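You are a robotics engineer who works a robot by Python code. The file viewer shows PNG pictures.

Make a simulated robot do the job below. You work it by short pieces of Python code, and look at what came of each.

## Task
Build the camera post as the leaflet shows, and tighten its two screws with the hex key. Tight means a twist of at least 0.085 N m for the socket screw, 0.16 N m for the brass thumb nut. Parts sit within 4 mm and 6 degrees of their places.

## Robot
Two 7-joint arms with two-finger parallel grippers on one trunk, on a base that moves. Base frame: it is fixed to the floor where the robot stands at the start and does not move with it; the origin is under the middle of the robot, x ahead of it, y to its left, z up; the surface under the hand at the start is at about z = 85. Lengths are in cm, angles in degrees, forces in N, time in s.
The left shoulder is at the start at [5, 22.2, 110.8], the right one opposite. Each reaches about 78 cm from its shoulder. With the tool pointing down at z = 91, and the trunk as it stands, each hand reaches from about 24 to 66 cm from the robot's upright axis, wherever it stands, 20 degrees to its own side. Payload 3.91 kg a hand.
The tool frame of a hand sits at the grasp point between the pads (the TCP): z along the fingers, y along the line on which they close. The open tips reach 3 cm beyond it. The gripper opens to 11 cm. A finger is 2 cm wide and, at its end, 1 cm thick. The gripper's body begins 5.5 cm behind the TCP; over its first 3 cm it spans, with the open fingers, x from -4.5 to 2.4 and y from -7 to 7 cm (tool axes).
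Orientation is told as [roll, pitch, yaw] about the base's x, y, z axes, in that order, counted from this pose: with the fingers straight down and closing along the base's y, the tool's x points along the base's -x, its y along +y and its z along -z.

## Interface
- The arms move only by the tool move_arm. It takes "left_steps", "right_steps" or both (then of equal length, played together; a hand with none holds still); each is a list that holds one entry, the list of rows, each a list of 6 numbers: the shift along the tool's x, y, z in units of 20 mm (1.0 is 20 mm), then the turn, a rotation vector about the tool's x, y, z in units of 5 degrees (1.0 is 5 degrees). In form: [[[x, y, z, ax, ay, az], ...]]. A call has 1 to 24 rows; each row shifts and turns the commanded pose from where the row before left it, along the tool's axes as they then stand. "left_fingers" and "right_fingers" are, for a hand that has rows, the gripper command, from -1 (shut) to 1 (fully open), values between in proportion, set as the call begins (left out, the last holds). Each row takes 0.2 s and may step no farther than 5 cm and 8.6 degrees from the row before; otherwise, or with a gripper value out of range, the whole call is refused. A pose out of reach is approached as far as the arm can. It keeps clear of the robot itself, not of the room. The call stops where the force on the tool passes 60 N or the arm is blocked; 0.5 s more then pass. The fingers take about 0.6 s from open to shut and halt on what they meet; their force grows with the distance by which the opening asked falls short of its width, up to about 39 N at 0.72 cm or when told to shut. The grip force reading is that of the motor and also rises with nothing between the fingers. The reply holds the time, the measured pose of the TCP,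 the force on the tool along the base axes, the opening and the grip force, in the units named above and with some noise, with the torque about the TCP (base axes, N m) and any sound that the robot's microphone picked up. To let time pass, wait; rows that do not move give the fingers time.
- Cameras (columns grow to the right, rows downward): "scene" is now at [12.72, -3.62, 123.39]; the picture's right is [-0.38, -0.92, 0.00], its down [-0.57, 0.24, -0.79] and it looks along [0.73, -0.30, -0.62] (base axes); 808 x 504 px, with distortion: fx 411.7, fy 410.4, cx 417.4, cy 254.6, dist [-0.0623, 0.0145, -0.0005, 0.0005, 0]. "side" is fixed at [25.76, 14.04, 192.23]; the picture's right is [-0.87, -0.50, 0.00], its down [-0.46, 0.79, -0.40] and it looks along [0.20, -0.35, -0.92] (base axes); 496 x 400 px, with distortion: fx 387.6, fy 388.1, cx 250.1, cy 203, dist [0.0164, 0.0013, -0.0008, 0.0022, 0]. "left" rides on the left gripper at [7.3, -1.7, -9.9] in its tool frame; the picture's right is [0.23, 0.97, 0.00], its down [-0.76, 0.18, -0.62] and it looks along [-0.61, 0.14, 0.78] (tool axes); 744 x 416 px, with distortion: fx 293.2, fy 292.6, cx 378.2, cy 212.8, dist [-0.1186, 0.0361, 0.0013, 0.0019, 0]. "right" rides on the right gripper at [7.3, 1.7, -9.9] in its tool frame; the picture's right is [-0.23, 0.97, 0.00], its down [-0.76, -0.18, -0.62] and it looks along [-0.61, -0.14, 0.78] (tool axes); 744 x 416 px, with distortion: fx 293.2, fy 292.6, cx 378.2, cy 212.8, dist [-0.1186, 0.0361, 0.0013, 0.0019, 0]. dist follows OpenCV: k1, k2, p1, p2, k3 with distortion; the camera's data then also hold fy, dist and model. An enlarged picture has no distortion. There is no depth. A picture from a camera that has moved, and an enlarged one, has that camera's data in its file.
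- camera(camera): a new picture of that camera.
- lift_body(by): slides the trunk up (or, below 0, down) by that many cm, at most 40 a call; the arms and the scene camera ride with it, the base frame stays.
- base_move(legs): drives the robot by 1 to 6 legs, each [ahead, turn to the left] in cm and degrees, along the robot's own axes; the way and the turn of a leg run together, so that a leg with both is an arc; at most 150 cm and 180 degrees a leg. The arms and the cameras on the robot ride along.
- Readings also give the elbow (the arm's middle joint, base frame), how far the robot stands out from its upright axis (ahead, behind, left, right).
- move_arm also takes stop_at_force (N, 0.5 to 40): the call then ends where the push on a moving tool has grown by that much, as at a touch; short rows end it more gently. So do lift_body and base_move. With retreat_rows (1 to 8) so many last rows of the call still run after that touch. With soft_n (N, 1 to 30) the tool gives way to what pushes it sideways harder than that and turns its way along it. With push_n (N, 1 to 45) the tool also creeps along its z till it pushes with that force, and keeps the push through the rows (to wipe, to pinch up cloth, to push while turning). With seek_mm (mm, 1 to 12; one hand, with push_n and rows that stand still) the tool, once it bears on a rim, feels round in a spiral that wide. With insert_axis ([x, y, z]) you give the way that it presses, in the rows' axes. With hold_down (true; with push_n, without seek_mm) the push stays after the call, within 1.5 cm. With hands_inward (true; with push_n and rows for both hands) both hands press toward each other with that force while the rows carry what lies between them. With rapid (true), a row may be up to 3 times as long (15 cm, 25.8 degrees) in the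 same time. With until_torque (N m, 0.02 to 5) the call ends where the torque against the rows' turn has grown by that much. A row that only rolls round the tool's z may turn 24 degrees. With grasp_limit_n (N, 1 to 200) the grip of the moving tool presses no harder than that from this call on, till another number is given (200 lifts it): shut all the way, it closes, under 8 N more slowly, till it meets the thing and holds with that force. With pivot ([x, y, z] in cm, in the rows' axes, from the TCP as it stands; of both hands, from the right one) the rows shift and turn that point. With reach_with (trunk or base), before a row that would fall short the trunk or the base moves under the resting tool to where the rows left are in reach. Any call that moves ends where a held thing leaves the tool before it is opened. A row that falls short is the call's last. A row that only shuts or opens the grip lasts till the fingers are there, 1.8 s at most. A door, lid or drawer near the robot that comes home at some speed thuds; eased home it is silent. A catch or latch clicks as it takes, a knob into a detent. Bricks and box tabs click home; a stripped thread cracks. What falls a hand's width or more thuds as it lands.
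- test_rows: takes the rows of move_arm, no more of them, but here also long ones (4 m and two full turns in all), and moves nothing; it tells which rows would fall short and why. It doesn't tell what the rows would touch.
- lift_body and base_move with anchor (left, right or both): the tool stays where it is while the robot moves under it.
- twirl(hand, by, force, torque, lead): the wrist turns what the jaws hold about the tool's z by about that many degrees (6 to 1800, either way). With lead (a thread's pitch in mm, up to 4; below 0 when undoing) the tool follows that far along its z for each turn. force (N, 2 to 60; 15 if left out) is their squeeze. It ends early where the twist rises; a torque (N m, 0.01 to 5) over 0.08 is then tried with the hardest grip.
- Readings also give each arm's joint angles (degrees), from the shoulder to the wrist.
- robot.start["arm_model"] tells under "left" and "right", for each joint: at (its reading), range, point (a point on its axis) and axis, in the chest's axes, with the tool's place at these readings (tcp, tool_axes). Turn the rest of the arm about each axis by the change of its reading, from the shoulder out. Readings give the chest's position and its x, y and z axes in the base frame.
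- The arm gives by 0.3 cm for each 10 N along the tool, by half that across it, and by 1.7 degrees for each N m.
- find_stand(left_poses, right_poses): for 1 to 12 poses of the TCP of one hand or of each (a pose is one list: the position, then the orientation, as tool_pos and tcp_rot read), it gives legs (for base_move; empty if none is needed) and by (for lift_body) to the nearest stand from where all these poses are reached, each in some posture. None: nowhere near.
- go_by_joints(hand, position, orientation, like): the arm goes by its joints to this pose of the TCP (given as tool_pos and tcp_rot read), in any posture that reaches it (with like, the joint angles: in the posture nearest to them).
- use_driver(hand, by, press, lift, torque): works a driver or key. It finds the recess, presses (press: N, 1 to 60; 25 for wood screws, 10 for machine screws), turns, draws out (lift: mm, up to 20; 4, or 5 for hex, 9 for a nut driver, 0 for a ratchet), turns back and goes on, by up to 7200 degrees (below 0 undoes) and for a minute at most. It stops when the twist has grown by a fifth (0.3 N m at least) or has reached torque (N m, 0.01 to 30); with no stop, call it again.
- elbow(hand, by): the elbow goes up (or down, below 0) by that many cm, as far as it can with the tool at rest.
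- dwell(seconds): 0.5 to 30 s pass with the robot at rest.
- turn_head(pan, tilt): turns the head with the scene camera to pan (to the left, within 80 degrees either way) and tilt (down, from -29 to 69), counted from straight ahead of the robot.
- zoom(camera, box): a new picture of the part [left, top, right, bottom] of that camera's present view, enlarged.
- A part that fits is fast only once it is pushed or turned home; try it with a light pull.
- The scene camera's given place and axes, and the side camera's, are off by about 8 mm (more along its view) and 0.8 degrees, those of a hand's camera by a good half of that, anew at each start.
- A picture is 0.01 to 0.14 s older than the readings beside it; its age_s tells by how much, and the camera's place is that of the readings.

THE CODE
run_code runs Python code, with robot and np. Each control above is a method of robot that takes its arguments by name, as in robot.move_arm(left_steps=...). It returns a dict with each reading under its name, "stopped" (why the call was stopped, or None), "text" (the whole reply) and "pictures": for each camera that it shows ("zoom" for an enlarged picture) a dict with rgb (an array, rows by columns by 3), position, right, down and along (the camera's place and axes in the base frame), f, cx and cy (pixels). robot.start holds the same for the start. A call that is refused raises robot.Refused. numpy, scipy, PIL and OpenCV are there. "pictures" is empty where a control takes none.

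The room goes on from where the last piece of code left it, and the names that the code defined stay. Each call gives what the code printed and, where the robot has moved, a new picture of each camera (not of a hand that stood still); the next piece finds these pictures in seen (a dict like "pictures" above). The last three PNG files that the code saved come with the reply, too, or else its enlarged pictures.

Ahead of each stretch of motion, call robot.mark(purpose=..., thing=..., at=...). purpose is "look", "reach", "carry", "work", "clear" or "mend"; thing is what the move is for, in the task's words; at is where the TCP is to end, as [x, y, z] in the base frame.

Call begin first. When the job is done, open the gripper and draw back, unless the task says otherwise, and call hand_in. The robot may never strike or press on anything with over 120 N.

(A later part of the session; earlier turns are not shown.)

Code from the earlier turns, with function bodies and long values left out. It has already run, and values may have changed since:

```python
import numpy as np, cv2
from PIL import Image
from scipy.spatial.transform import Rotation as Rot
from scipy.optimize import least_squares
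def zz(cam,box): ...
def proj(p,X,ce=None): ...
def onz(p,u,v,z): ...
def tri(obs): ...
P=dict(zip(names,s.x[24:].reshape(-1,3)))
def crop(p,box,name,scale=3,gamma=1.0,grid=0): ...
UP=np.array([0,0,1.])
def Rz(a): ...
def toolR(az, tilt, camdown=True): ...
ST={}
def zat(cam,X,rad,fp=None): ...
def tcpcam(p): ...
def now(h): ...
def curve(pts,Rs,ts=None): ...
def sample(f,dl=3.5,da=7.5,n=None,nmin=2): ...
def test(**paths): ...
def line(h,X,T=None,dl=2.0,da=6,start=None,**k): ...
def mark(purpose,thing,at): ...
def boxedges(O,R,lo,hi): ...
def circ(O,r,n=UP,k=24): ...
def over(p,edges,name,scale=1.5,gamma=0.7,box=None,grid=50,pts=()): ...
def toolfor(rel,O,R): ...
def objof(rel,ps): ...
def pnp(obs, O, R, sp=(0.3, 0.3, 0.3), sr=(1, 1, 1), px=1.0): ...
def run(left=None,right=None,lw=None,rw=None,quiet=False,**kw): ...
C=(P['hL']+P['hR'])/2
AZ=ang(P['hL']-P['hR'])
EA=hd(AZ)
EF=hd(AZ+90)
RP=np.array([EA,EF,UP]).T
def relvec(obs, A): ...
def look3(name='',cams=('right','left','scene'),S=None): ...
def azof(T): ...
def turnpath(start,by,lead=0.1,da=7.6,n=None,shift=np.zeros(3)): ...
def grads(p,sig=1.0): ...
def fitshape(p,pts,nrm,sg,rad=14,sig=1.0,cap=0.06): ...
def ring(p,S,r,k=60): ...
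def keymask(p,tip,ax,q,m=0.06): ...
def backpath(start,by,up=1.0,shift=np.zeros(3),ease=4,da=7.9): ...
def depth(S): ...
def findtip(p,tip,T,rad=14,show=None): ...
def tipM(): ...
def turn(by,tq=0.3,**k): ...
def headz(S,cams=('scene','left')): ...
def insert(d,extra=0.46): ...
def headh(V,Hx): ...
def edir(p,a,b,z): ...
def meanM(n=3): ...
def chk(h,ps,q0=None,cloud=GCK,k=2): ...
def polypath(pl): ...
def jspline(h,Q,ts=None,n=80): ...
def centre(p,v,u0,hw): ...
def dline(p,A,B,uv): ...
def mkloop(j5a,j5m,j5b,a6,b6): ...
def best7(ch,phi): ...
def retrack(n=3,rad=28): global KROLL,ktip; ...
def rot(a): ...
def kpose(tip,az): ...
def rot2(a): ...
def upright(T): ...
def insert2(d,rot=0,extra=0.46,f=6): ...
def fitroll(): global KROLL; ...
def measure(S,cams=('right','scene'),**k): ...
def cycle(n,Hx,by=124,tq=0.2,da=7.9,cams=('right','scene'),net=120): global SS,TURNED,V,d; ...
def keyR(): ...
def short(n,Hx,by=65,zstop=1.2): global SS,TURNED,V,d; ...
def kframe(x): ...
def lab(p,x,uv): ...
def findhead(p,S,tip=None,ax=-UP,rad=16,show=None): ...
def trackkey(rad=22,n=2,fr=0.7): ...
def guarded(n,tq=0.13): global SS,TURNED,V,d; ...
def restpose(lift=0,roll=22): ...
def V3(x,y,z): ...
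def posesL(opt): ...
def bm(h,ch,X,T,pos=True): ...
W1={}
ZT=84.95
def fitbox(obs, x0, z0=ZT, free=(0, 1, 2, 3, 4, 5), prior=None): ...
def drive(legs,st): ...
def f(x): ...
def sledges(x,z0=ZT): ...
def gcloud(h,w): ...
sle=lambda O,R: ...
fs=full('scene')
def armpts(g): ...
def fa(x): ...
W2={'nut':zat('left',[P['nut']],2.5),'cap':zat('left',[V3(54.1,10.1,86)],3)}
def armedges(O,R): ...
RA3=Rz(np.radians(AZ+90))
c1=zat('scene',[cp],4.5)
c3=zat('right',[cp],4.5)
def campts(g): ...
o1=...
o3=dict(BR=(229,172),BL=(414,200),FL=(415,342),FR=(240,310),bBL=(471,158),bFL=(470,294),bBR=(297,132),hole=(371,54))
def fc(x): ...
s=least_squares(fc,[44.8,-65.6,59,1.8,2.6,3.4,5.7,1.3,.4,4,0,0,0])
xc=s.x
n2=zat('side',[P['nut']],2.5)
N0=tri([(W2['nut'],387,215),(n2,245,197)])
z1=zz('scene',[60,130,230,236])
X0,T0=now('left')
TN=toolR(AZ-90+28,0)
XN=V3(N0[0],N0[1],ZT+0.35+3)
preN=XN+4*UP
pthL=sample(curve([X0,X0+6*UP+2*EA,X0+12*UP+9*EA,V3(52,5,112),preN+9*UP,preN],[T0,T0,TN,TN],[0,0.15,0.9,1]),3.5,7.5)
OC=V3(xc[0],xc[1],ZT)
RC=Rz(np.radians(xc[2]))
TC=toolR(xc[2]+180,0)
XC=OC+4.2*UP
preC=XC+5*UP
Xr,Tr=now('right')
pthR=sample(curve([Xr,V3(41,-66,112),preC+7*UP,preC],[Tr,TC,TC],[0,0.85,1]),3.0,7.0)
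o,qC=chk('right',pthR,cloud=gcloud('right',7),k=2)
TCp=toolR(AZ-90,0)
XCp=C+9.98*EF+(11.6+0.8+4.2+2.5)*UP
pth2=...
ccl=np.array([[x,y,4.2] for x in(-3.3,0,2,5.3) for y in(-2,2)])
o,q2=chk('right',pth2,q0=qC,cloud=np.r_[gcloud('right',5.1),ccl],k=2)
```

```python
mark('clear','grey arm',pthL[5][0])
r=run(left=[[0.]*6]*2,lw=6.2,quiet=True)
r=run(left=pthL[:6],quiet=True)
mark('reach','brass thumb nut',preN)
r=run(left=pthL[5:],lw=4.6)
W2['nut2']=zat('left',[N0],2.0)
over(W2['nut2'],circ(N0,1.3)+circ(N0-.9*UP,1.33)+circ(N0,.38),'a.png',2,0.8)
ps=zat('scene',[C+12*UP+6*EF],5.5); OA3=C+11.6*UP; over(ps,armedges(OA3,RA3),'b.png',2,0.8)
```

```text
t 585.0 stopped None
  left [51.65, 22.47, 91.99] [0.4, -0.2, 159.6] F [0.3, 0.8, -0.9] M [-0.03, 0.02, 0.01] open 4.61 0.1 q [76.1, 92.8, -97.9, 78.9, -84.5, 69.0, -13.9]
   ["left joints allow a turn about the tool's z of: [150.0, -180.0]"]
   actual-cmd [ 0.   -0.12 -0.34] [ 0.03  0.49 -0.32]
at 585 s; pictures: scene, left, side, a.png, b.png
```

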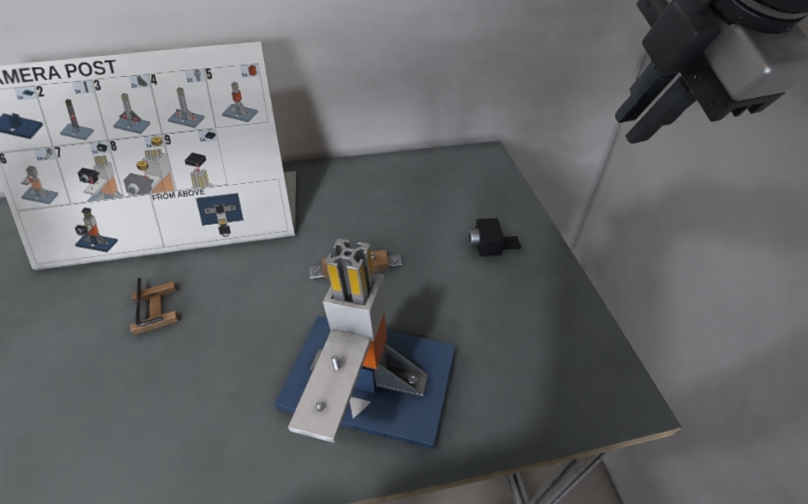

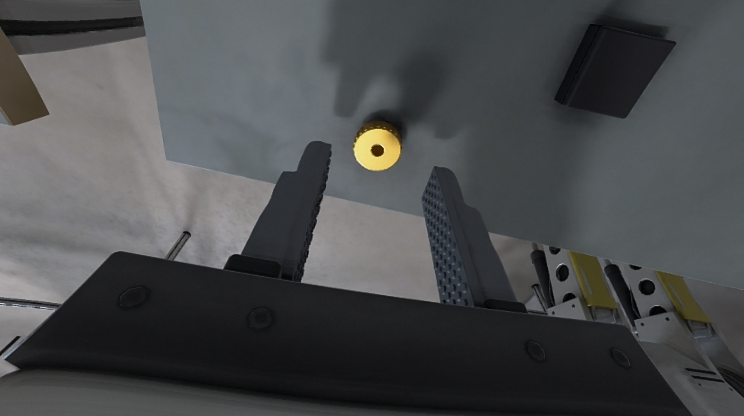

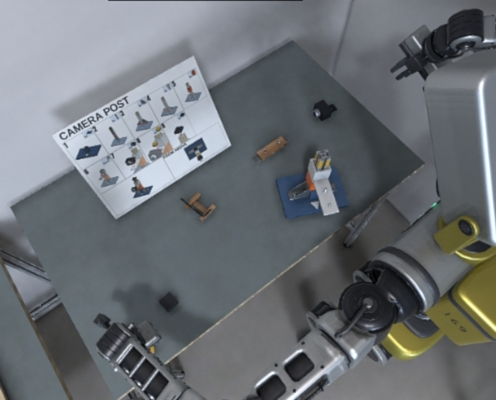

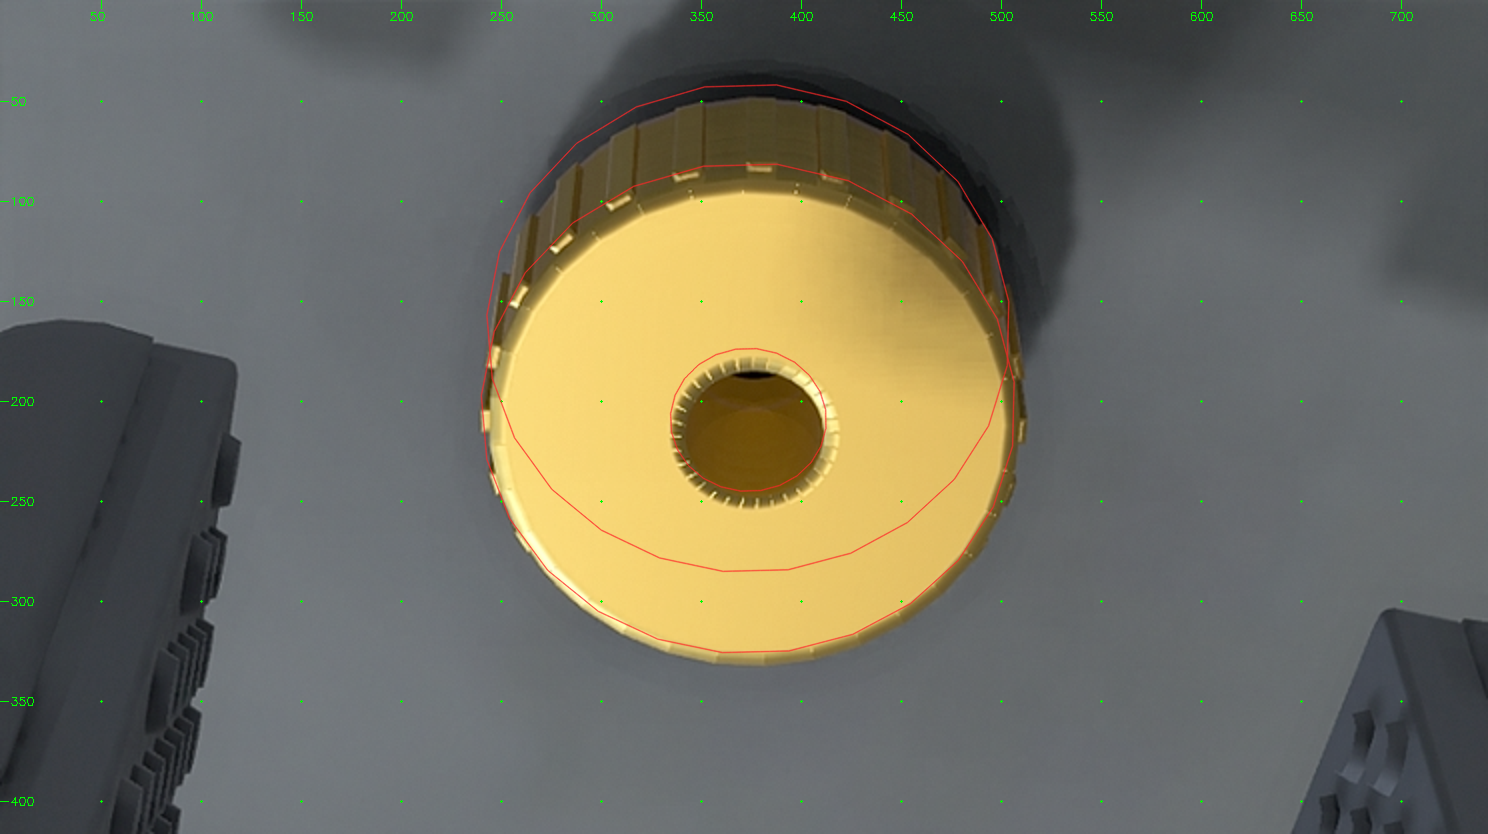

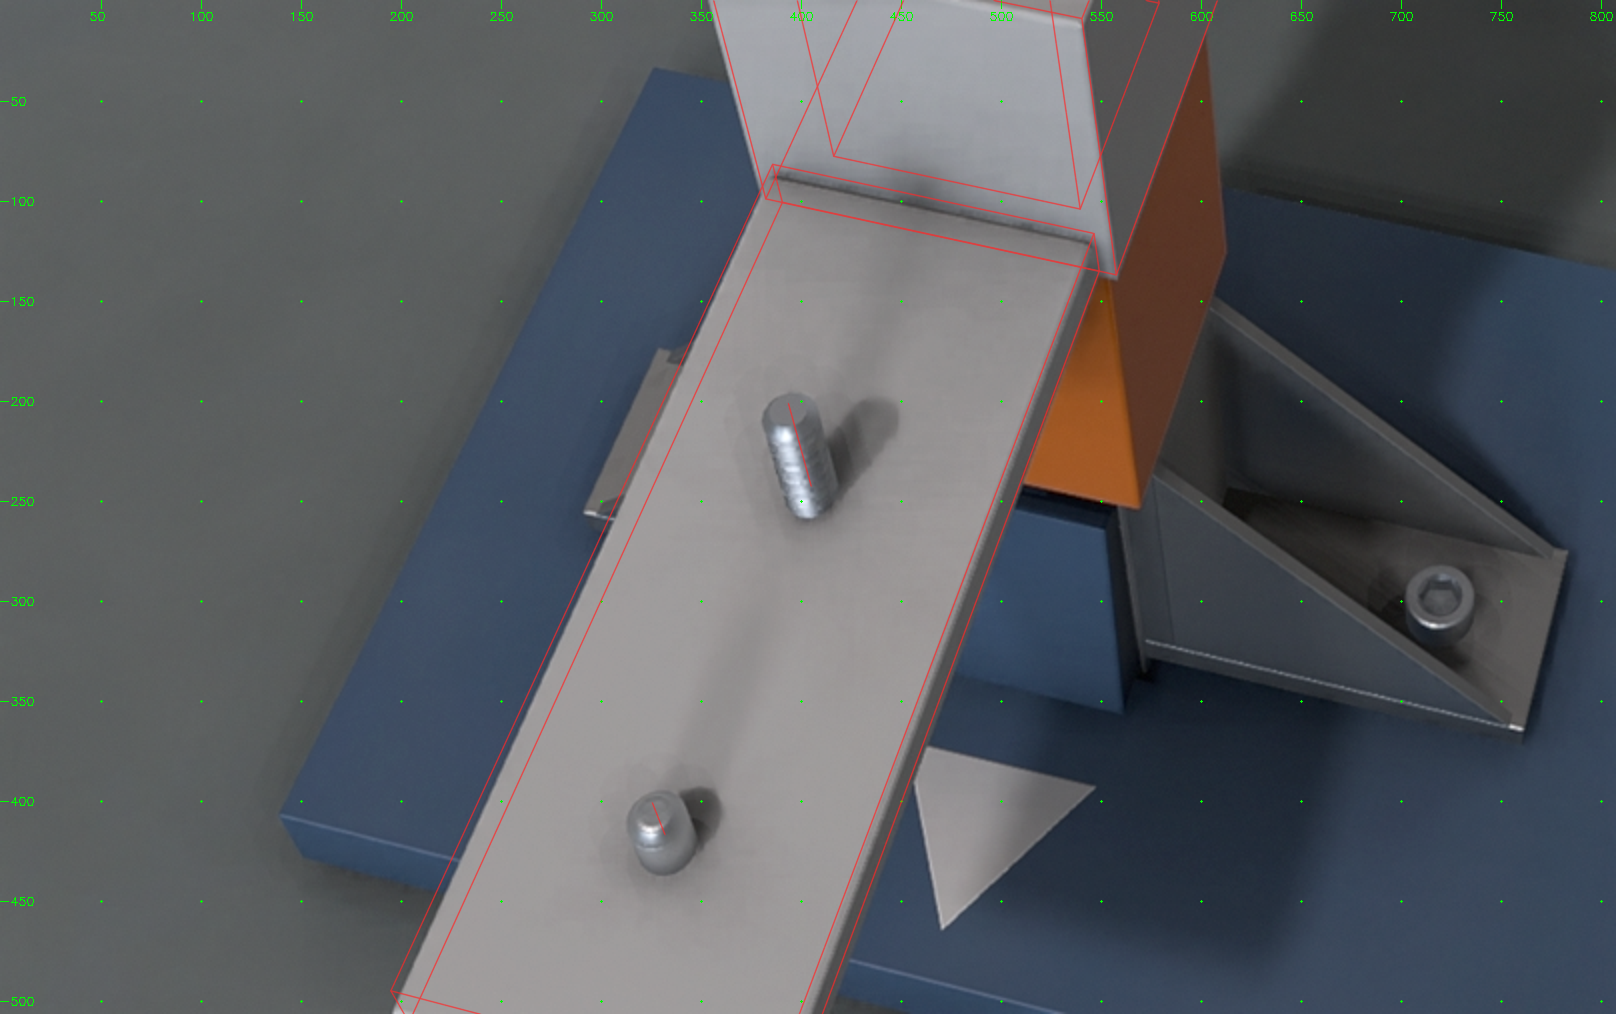

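```python
W2['cap2']=zat('left',[V3(54.1,10.1,86)],3)
W2['shelf']=ps
mark('reach','black camera',XC)
r=run(right=pthR,rw=7.0)
GC=xc[3:10]
def camedges(O,R): return boxedges(O,R,[-1.76,-2.56,0],[1.76,2.56,3.51])+boxedges(O,R,[-5.27,-1.28,0],[-1.76,1.28,.44])+circ(O+R@[-4.0,0,.44],.36,R[:,2])
pr=zat('right',[OC+2*UP,OC+RC@[-4,0,0]],3.2); over(pr,camedges(OC,RC),'a.png',2,0.5)
```

```text
t 587.8 stopped None
  right [45.11, -66.05, 94.04] [0.2, 0.1, 59.8] F [-0.4, -0.1, -0.1] M [0.03, 0.03, -0.03] open 7.04 0.1 q [77.1, 30.4, -82.5, 58.6, -99.9, 85.1, 126.5]
   ["right joints allow a turn about the tool's z of: [40.0, -290.0]"]
   actual-cmd [0.01 0.01 0.02] [ 0.3  0.1 -0.2]
at 588 s; pictures: scene, right, side, a.png
```

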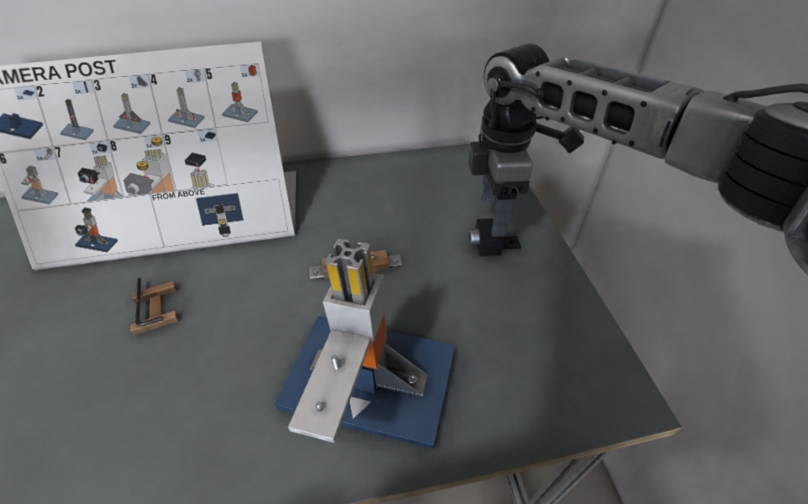

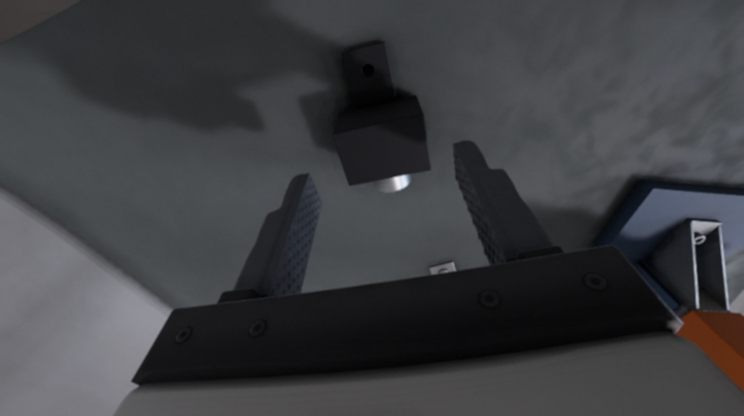

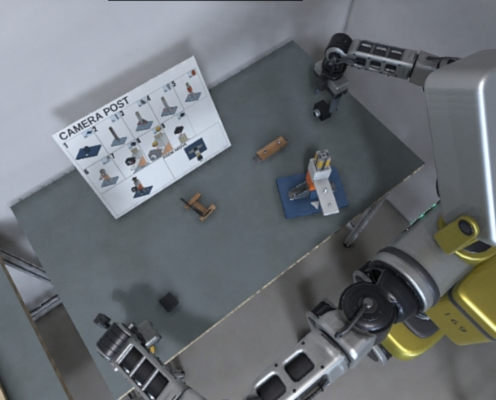

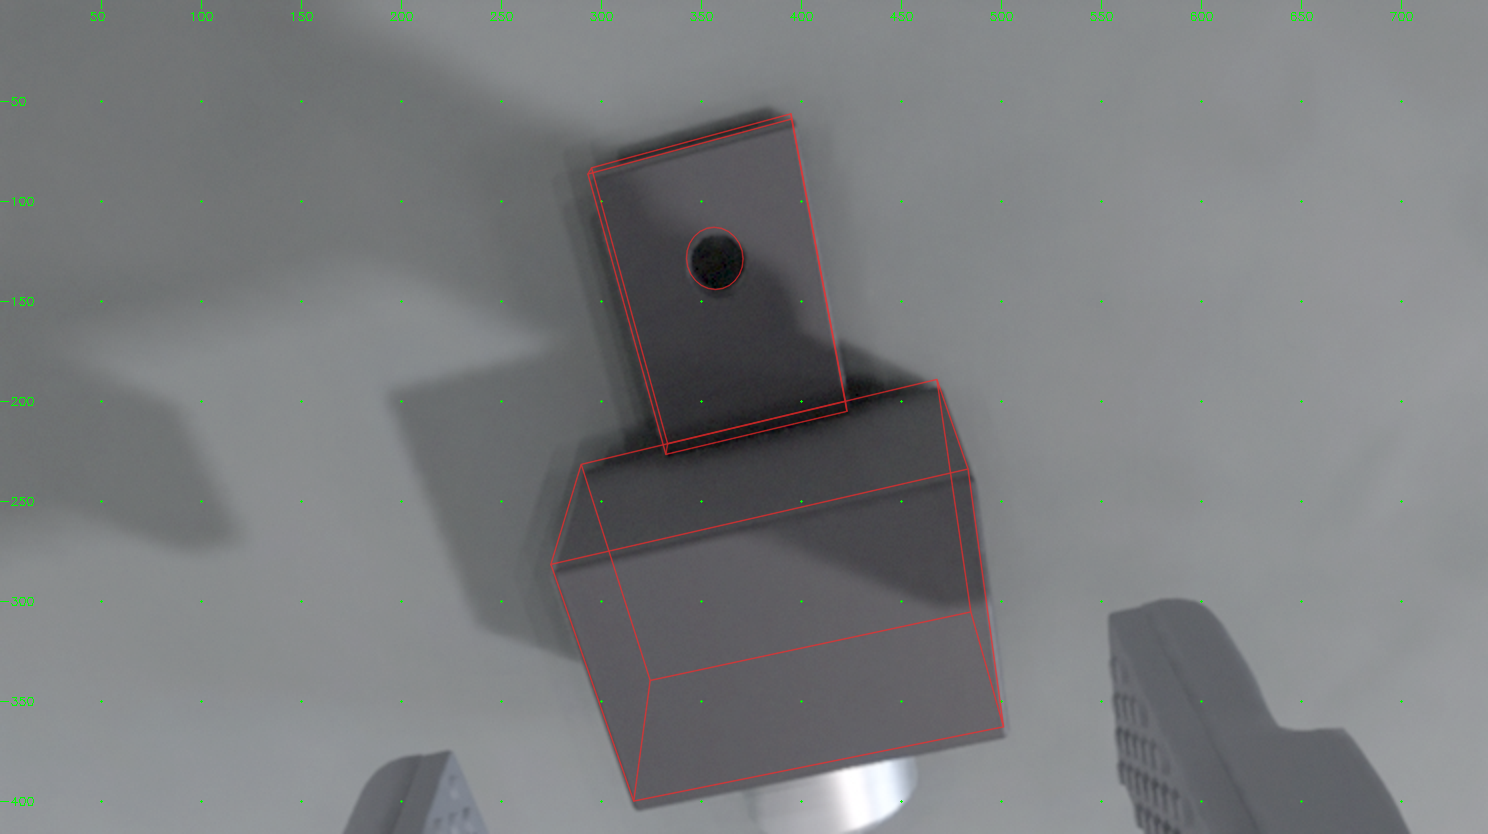

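```python
OC=OC+0.08*RC[:,0]; XC=OC+4.2*UP
r=run(right=line('right',XC,TC,1.5),rw=6.4,stop_at_force=8)
if not r['stopped']:
    r=run(right=[[0.]*6]*4,rw=0,grasp_limit_n=25)
    pr=zat('right',[OC+2*UP,OC+RC@[-4,0,0]],3.2); over(pr,camedges(OC,RC),'a.png',2,0.5)
```

```text
t 590.4 stopped None
  right [45.17, -65.89, 89.02] [-0.4, 0.2, 59.8] F [-0.5, -0.6, -1.1] M [0.01, 0.0, 0.02] open 6.39 0.1 q [72.5, 28.2, -83.6, 54.3, -101.7, 79.3, 125.0]
   ["right joints allow a turn about the tool's z of: [50.0, -290.0]"]
   actual-cmd [ 0.11  0.06 -0.06] [-0.06  0.11 -0.32]
t 591.8 stopped None
  right [45.17, -65.9, 89.01] [-0.4, 0.2, 59.8] F [0.0, -1.2, 0.4] M [0.02, -0.04, 0.01] open 5.18 22.9 q [72.5, 28.2, -83.6, 54.3, -101.7, 79.2, 125.0]
   ["right joints allow a turn about the tool's z of: [50.0, -290.0]"]
   actual-cmd [ 0.1   0.06 -0.07] [-0.03  0.06 -0.33]
at 592 s; pictures: scene, right, side, a.png
```

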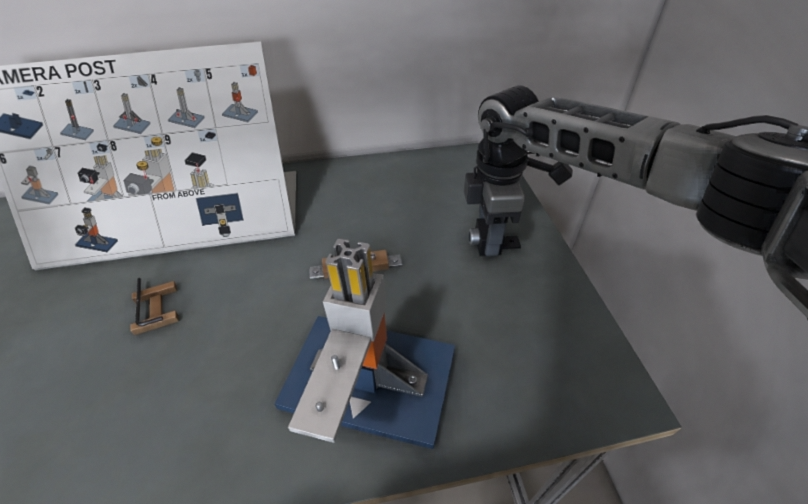

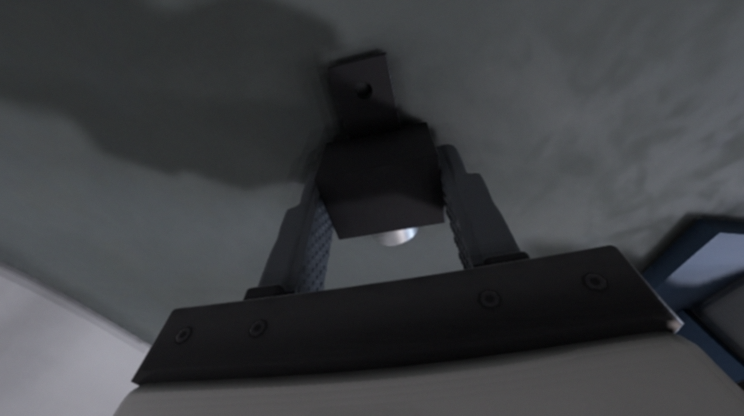

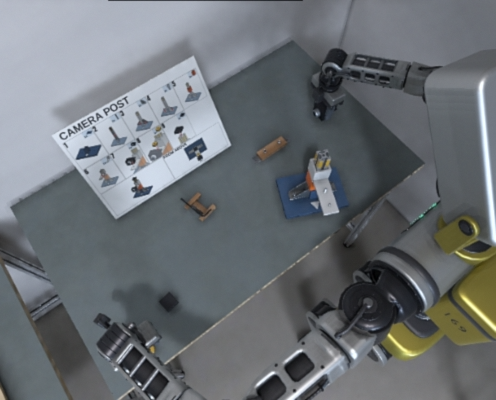

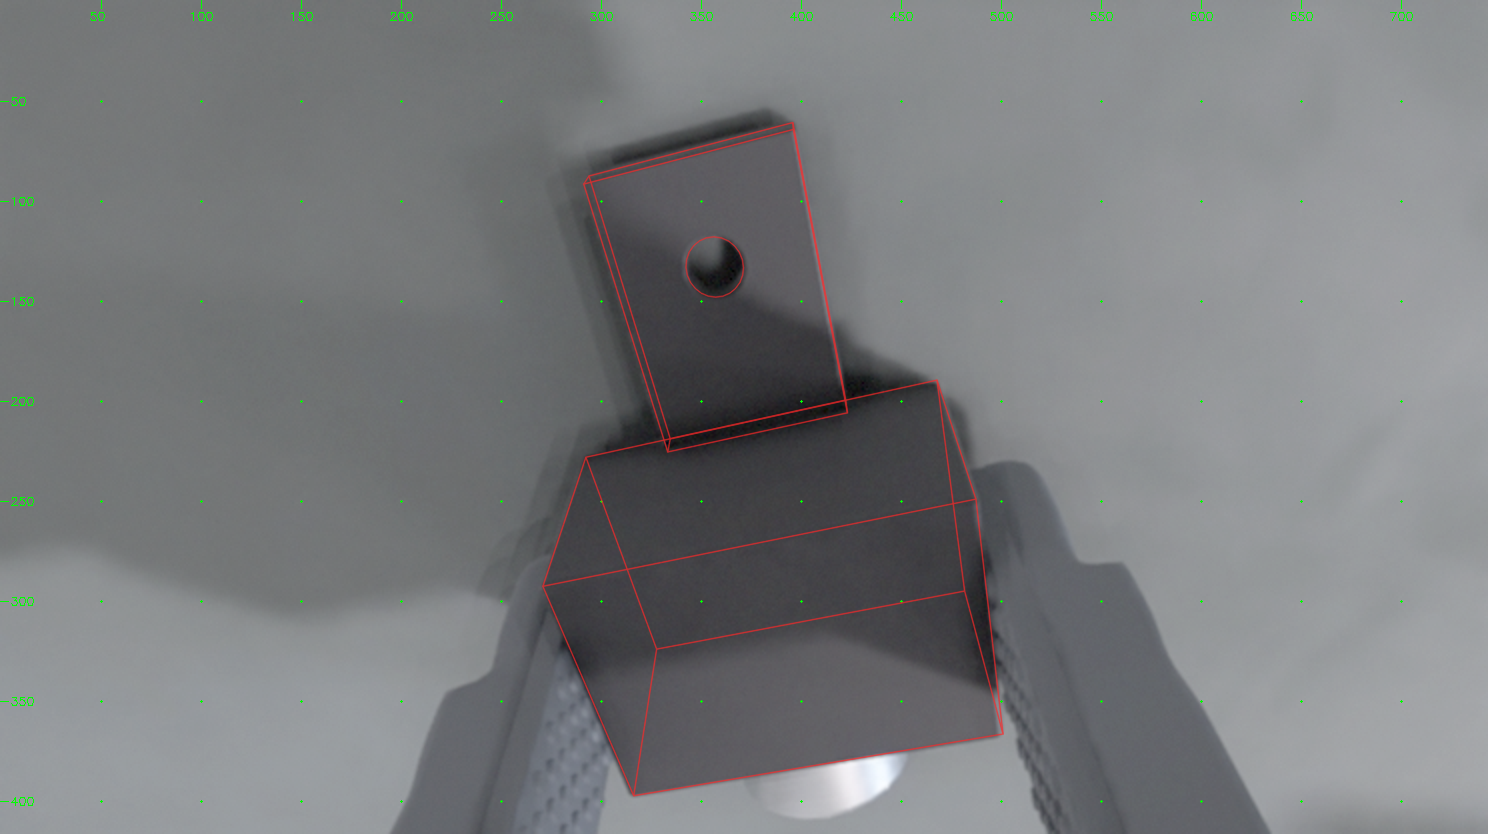

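```python
Xh,Th=tcpcam(pr); relC=(Th.T@(OC-Xh),Th.T@RC); print(relC)
ps=zat('scene',[C+12*UP+7*EF],6.5); W2['shelf2']=ps
OA4,RA4=pnp([(W2['shelf'],[5.99,0,2.55],(393.5,205)),(W2['shelf'],[9.98,0,1.55],(325,405)),(W2['shelf'],[2.19,2.19,0],(557,139)),(W2['shelf'],[2.19,2.19,5.02],(540,14))],OA3,RA3,(0.05,0.05,0.08),(0.3,1,1))
over(ps,armedges(OA4,RA4),'a.png',2,0.8)
OCf=OA4+RA4@[9.99,0,0.8]; RCf=RA4
XCp,TCp=toolfor(relC,OCf+RA4[:,2]*(1.75+0.7),RCf); print(XCp)
X0,T0=now('right')
pth2=sample(curve([X0,X0+14*UP,V3(27,-58,114),XCp+7*UP+V3(-10,-8,0),XCp+4*UP,XCp],[T0,T0,TCp,TCp],[0,0.1,0.85,1]),3.0,7.0)
print(len(pth2)); o,q2=chk('right',pth2,cloud=np.r_[gcloud('right',5.1),ccl],k=2); print(o[:,0].min()); print(test(right=pth2))
for X,T in pth2[-8:]:
    O,R=objof(relC,(X,T)); print(np.round((O-C)@RP,1),np.round((O+R@[-5.3,0,0]-C)@RP,1))
```

```text
(array([0.09, 0.03, 4.1 ]), array([[-1.  ,  0.  ,  0.  ],
       [ 0.  ,  1.  , -0.01],
       [-0.  , -0.01, -1.  ]]))
pnp [ 0.01  0.   -0.04 -0.15  0.66 -0.21] res [-0.3  0.2  0.1  0.   0.4  0.1 -0.1 -0.5]
[ 28.29 -30.27 105.24]
21
   0 [  72   28  -84   55 -102   79  126] err 0.0 tcp [ 45. -66.  89.] E [ 17. -66. 114.] post 22.0 fore 26.0 zmin 84.8
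   2 [  76   32  -83   62 -101   84  129] err 0.0 tcp [ 44. -65.  93.] E [ 16. -68. 115.] post 21.5 fore 26.6 zmin 89.1
   4 [ 80  38 -81  76 -99  90 131] err 0.0 tcp [ 42. -64.  98.] E [ 14. -70. 118.] post 19.7 fore 26.7 zmin 94.3
   6 [ 84  43 -82  90 -94  94 132] err 0.0 tcp [ 39. -61. 103.] E [ 11. -71. 120.] post 16.7 fore 25.8 zmin 98.4
   8 [ 90  47 -84 102 -89  96 134] err 0.0 tcp [ 35. -58. 106.] E [ 10. -72. 122.] post 14.0 fore 24.9 zmin 101.6
   10 [ 96  48 -86 113 -84  96 136] err 0.0 tcp [ 31. -54. 108.] E [  9. -72. 124.] post 10.8 fore 24.2 zmin 104.0
   12 [101  45 -88 122 -78  94 139] err 0.0 tcp [ 28. -49. 110.] E [ 10. -72. 126.] post 7.4 fore 23.9 zmin 105.5
   14 [104  37 -88 126 -75  92 142] err 0.0 tcp [ 26. -44. 110.] E [ 13. -69. 128.] post 5.0 fore 23.4 zmin 106.1
   16 [104  26 -87 126 -75  90 142] err 0.0 tcp [ 26. -38. 110.] E [ 18. -66. 129.] post 3.7 fore 22.6 zmin 105.7
   18 [102  15 -89 121 -78  88 134] err 0.0 tcp [ 27. -32. 108.] E [ 22. -61. 128.] post 2.7 fore 20.9 zmin 103.9
   20 [ 99   9 -92 116 -83  86 133] err 0.0 tcp [ 28. -30. 105.] E [ 23. -59. 126.] post 3.4 fore 18.0 zmin 101.0
2.4345334065683657
every row is in reach
[-11.6  -1.2  19.6] [-14.3  -5.7  19.7]
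[-10.4   1.5  19.8] [-12.7  -3.2  19.9]
[-8.9  4.1 19.8] [-10.8  -0.9  19.8]
[-7.   6.3 19.4] [-8.4  1.2 19.4]
[-4.8  8.2 18.7] [-5.6  3.  18.7]
[-2.6  9.4 17.7] [-2.8  4.1 17.7]
[-0.4 10.  15.9] [-0.5  4.7 16. ]
[ 0.  10.  14.7] [ 0.   4.7 14.8]
at 592 s; pictures: scene, side, a.png
```

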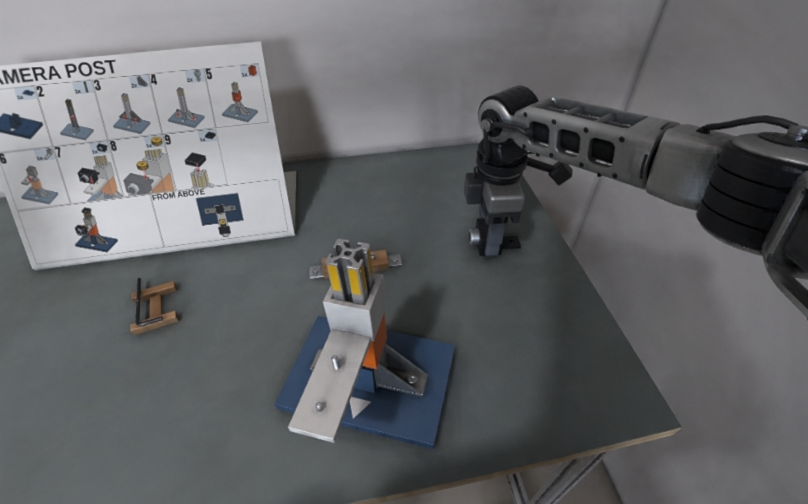

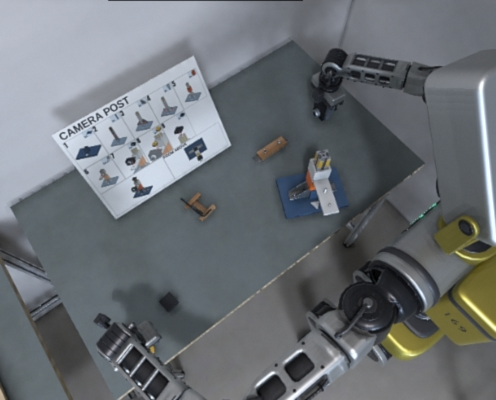

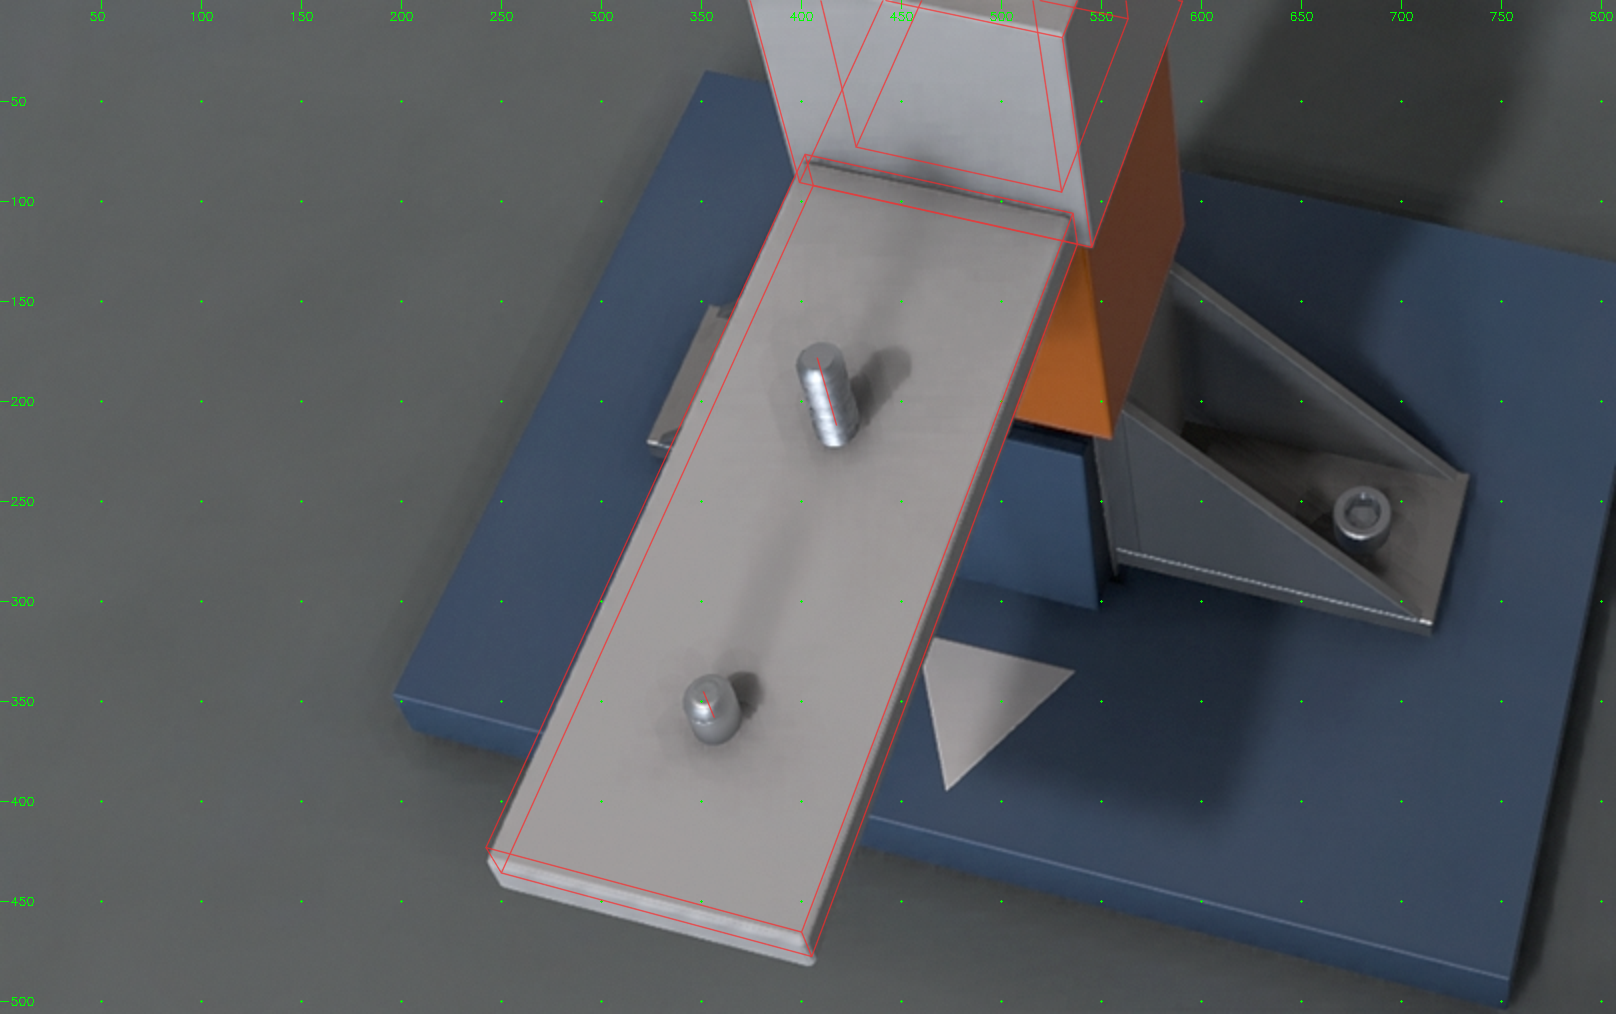

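```python
mark('carry','black camera',toolfor(relC,OCf,RCf)[0])
r=run(right=pth2)
def camview(rad=2.0):
    global pr,ps,O,R
    S=OA4+RA4@[5.99,0,2.55]
    pr=zat('right',[S,S-1.5*UP],rad); ps=zat('scene',[S,S+4*EF],4.0)
    O,R=objof(relC,tcpcam(pr)); print('hole-stud',(O+R@[-4,0,0]-S)@RP, np.degrees(Rot.from_matrix(R@RCf.T).as_rotvec())@RP)
    over(pr,camedges(O,R)+armedges(OA4,RA4)+circ(S,.22),'a.png',2,0.5); over(ps,camedges(O,R)+armedges(OA4,RA4)+circ(S,.22),'b.png',2,0.6)
camview()
```

```text
t 596.1 stopped None
  right [28.26, -30.55, 105.25] [-0.4, 0.5, 132.1] F [-0.2, -0.4, -1.0] M [-0.01, 0.02, -0.02] open 5.18 23.1 q [90.9, 9.8, -85.8, 116.4, -87.9, 93.6, 133.0]
   ["right joints allow a turn about the tool's z of: [40.0, -300.0]"]
   actual-cmd [ 0.22 -0.25 -0.14] [0.27 0.1  0.22]
hole-stud [-0.07 -0.23  0.65] [0.3  0.03 0.54]
at 596 s; pictures: scene, right, side, a.png, b.png
```

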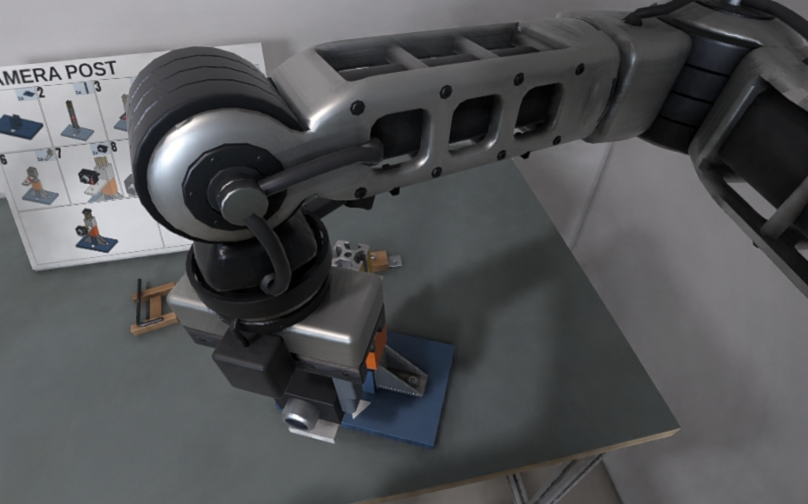

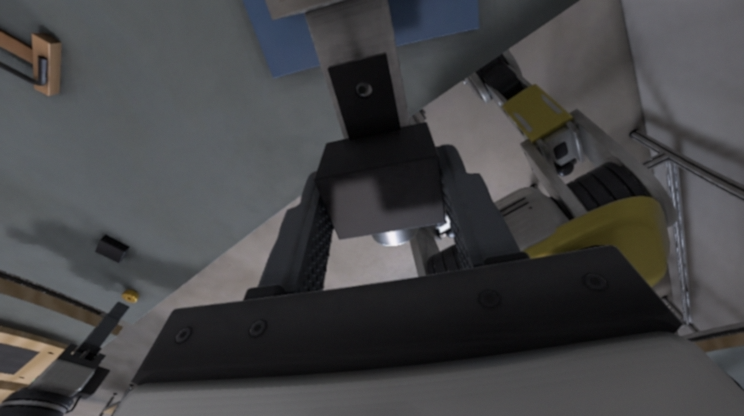

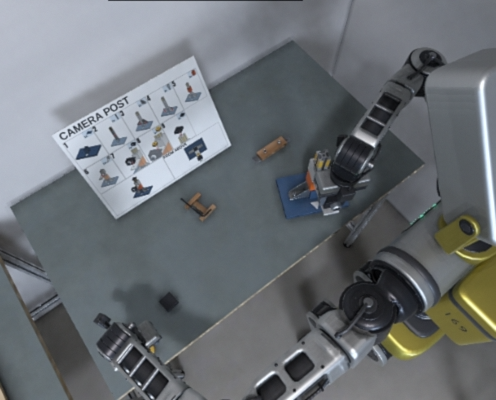

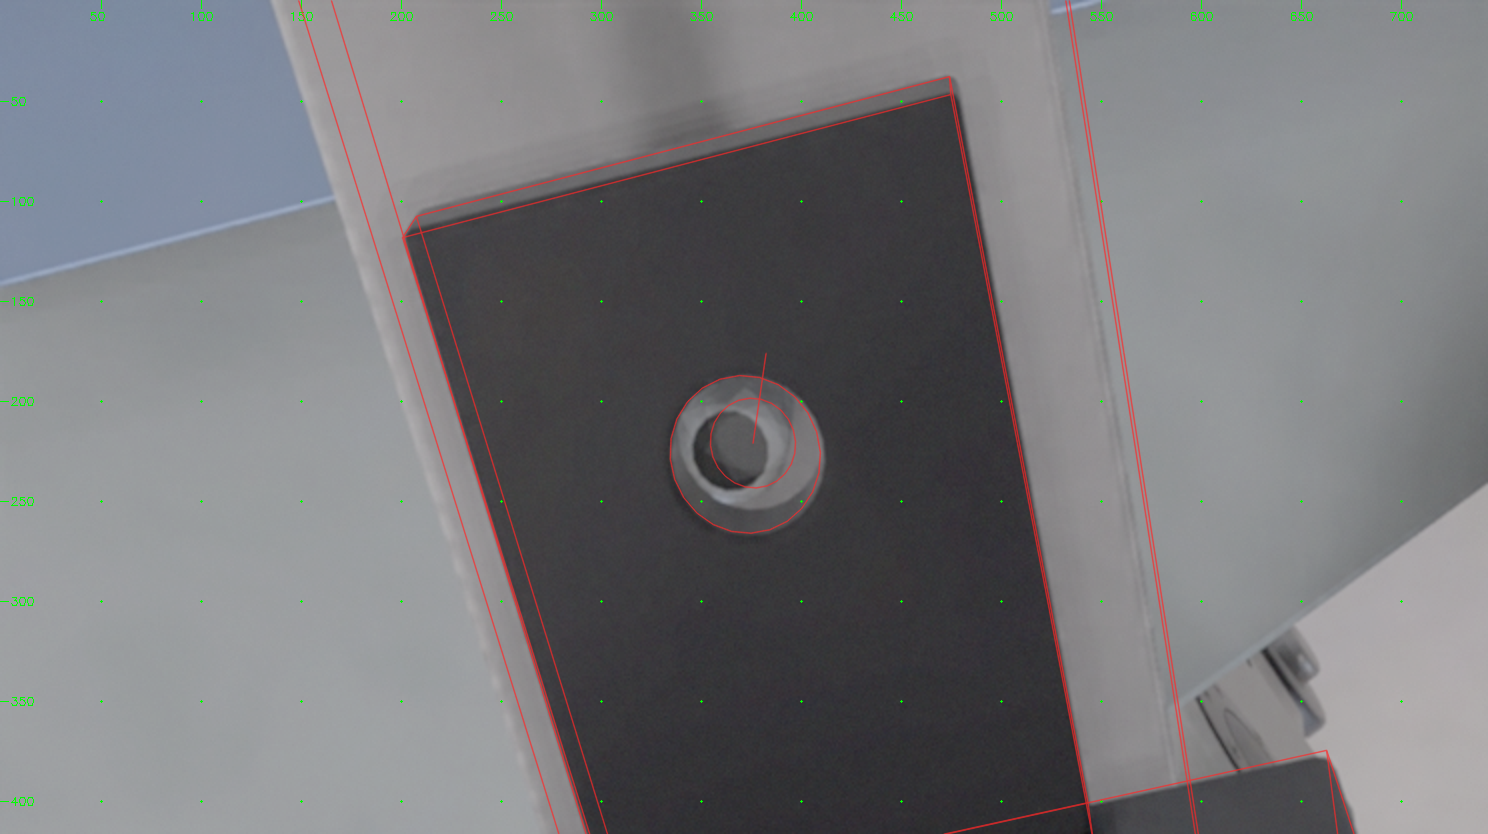

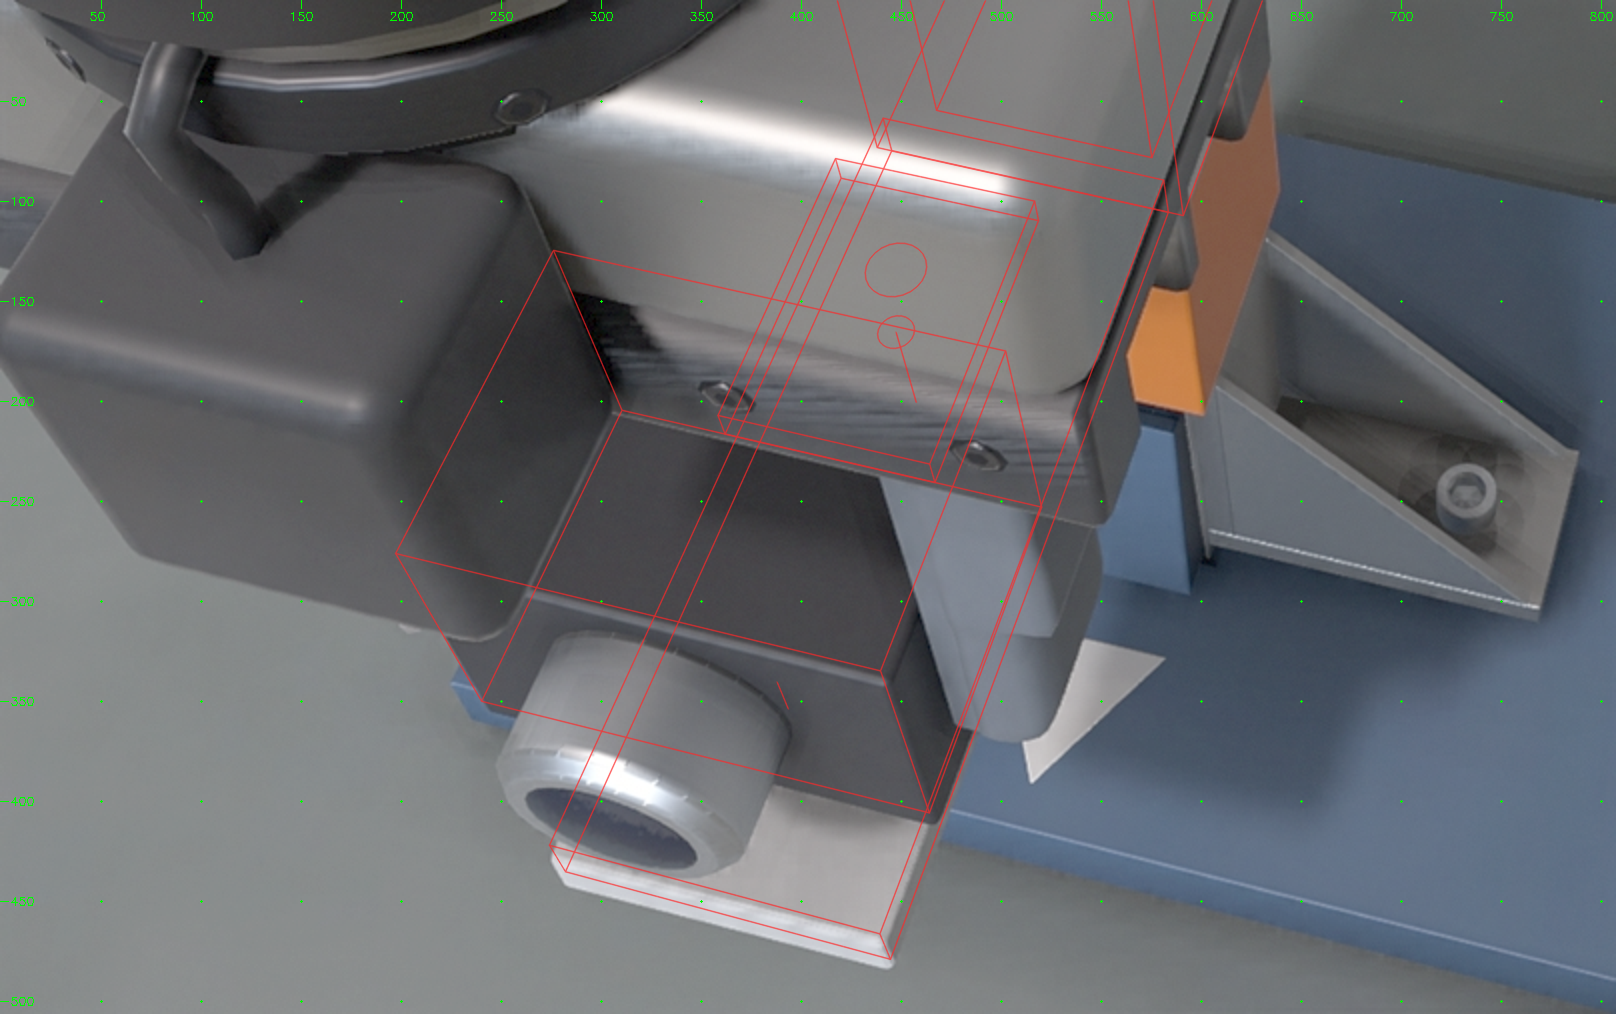

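```python
S=OA4+RA4@[5.99,0,2.55]
S2=onz(pr,364.5,224.5,S[2]); print((S2-S)@RP)
Xh,Th=tcpcam(pr)
Xn,Tn=toolfor(relC,S2+RCf@[4.0,0,0.2],RCf); print((Xn-Xh)@RP)
r=run(right=sample(curve([Xh,Xn+0.2*UP,Xn],[Th,Tn]),0.2,1,n=4),stop_at_force=4)
camview()
```

```text
[0.12 0.   0.  ]
[ 0.23  0.26 -0.47]
t 597.4 stopped None
  right [28.18, -30.31, 104.91] [-0.6, 1.0, 131.4] F [0.1, 0.9, -1.3] M [-0.03, 0.01, 0.01] open 5.18 23.1 q [90.7, 9.1, -86.4, 116.5, -88.8, 93.3, 134.4]
   ["right joints allow a turn about the tool's z of: [40.0, -300.0]"]
   actual-cmd [ 0.04 -0.14 -0.  ] [0.05 0.05 0.07]
hole-stud [-0.07  0.1   0.35] [-0.22 -0.05 -0.15]
at 597 s; pictures: scene, right, side, a.png, b.png
```

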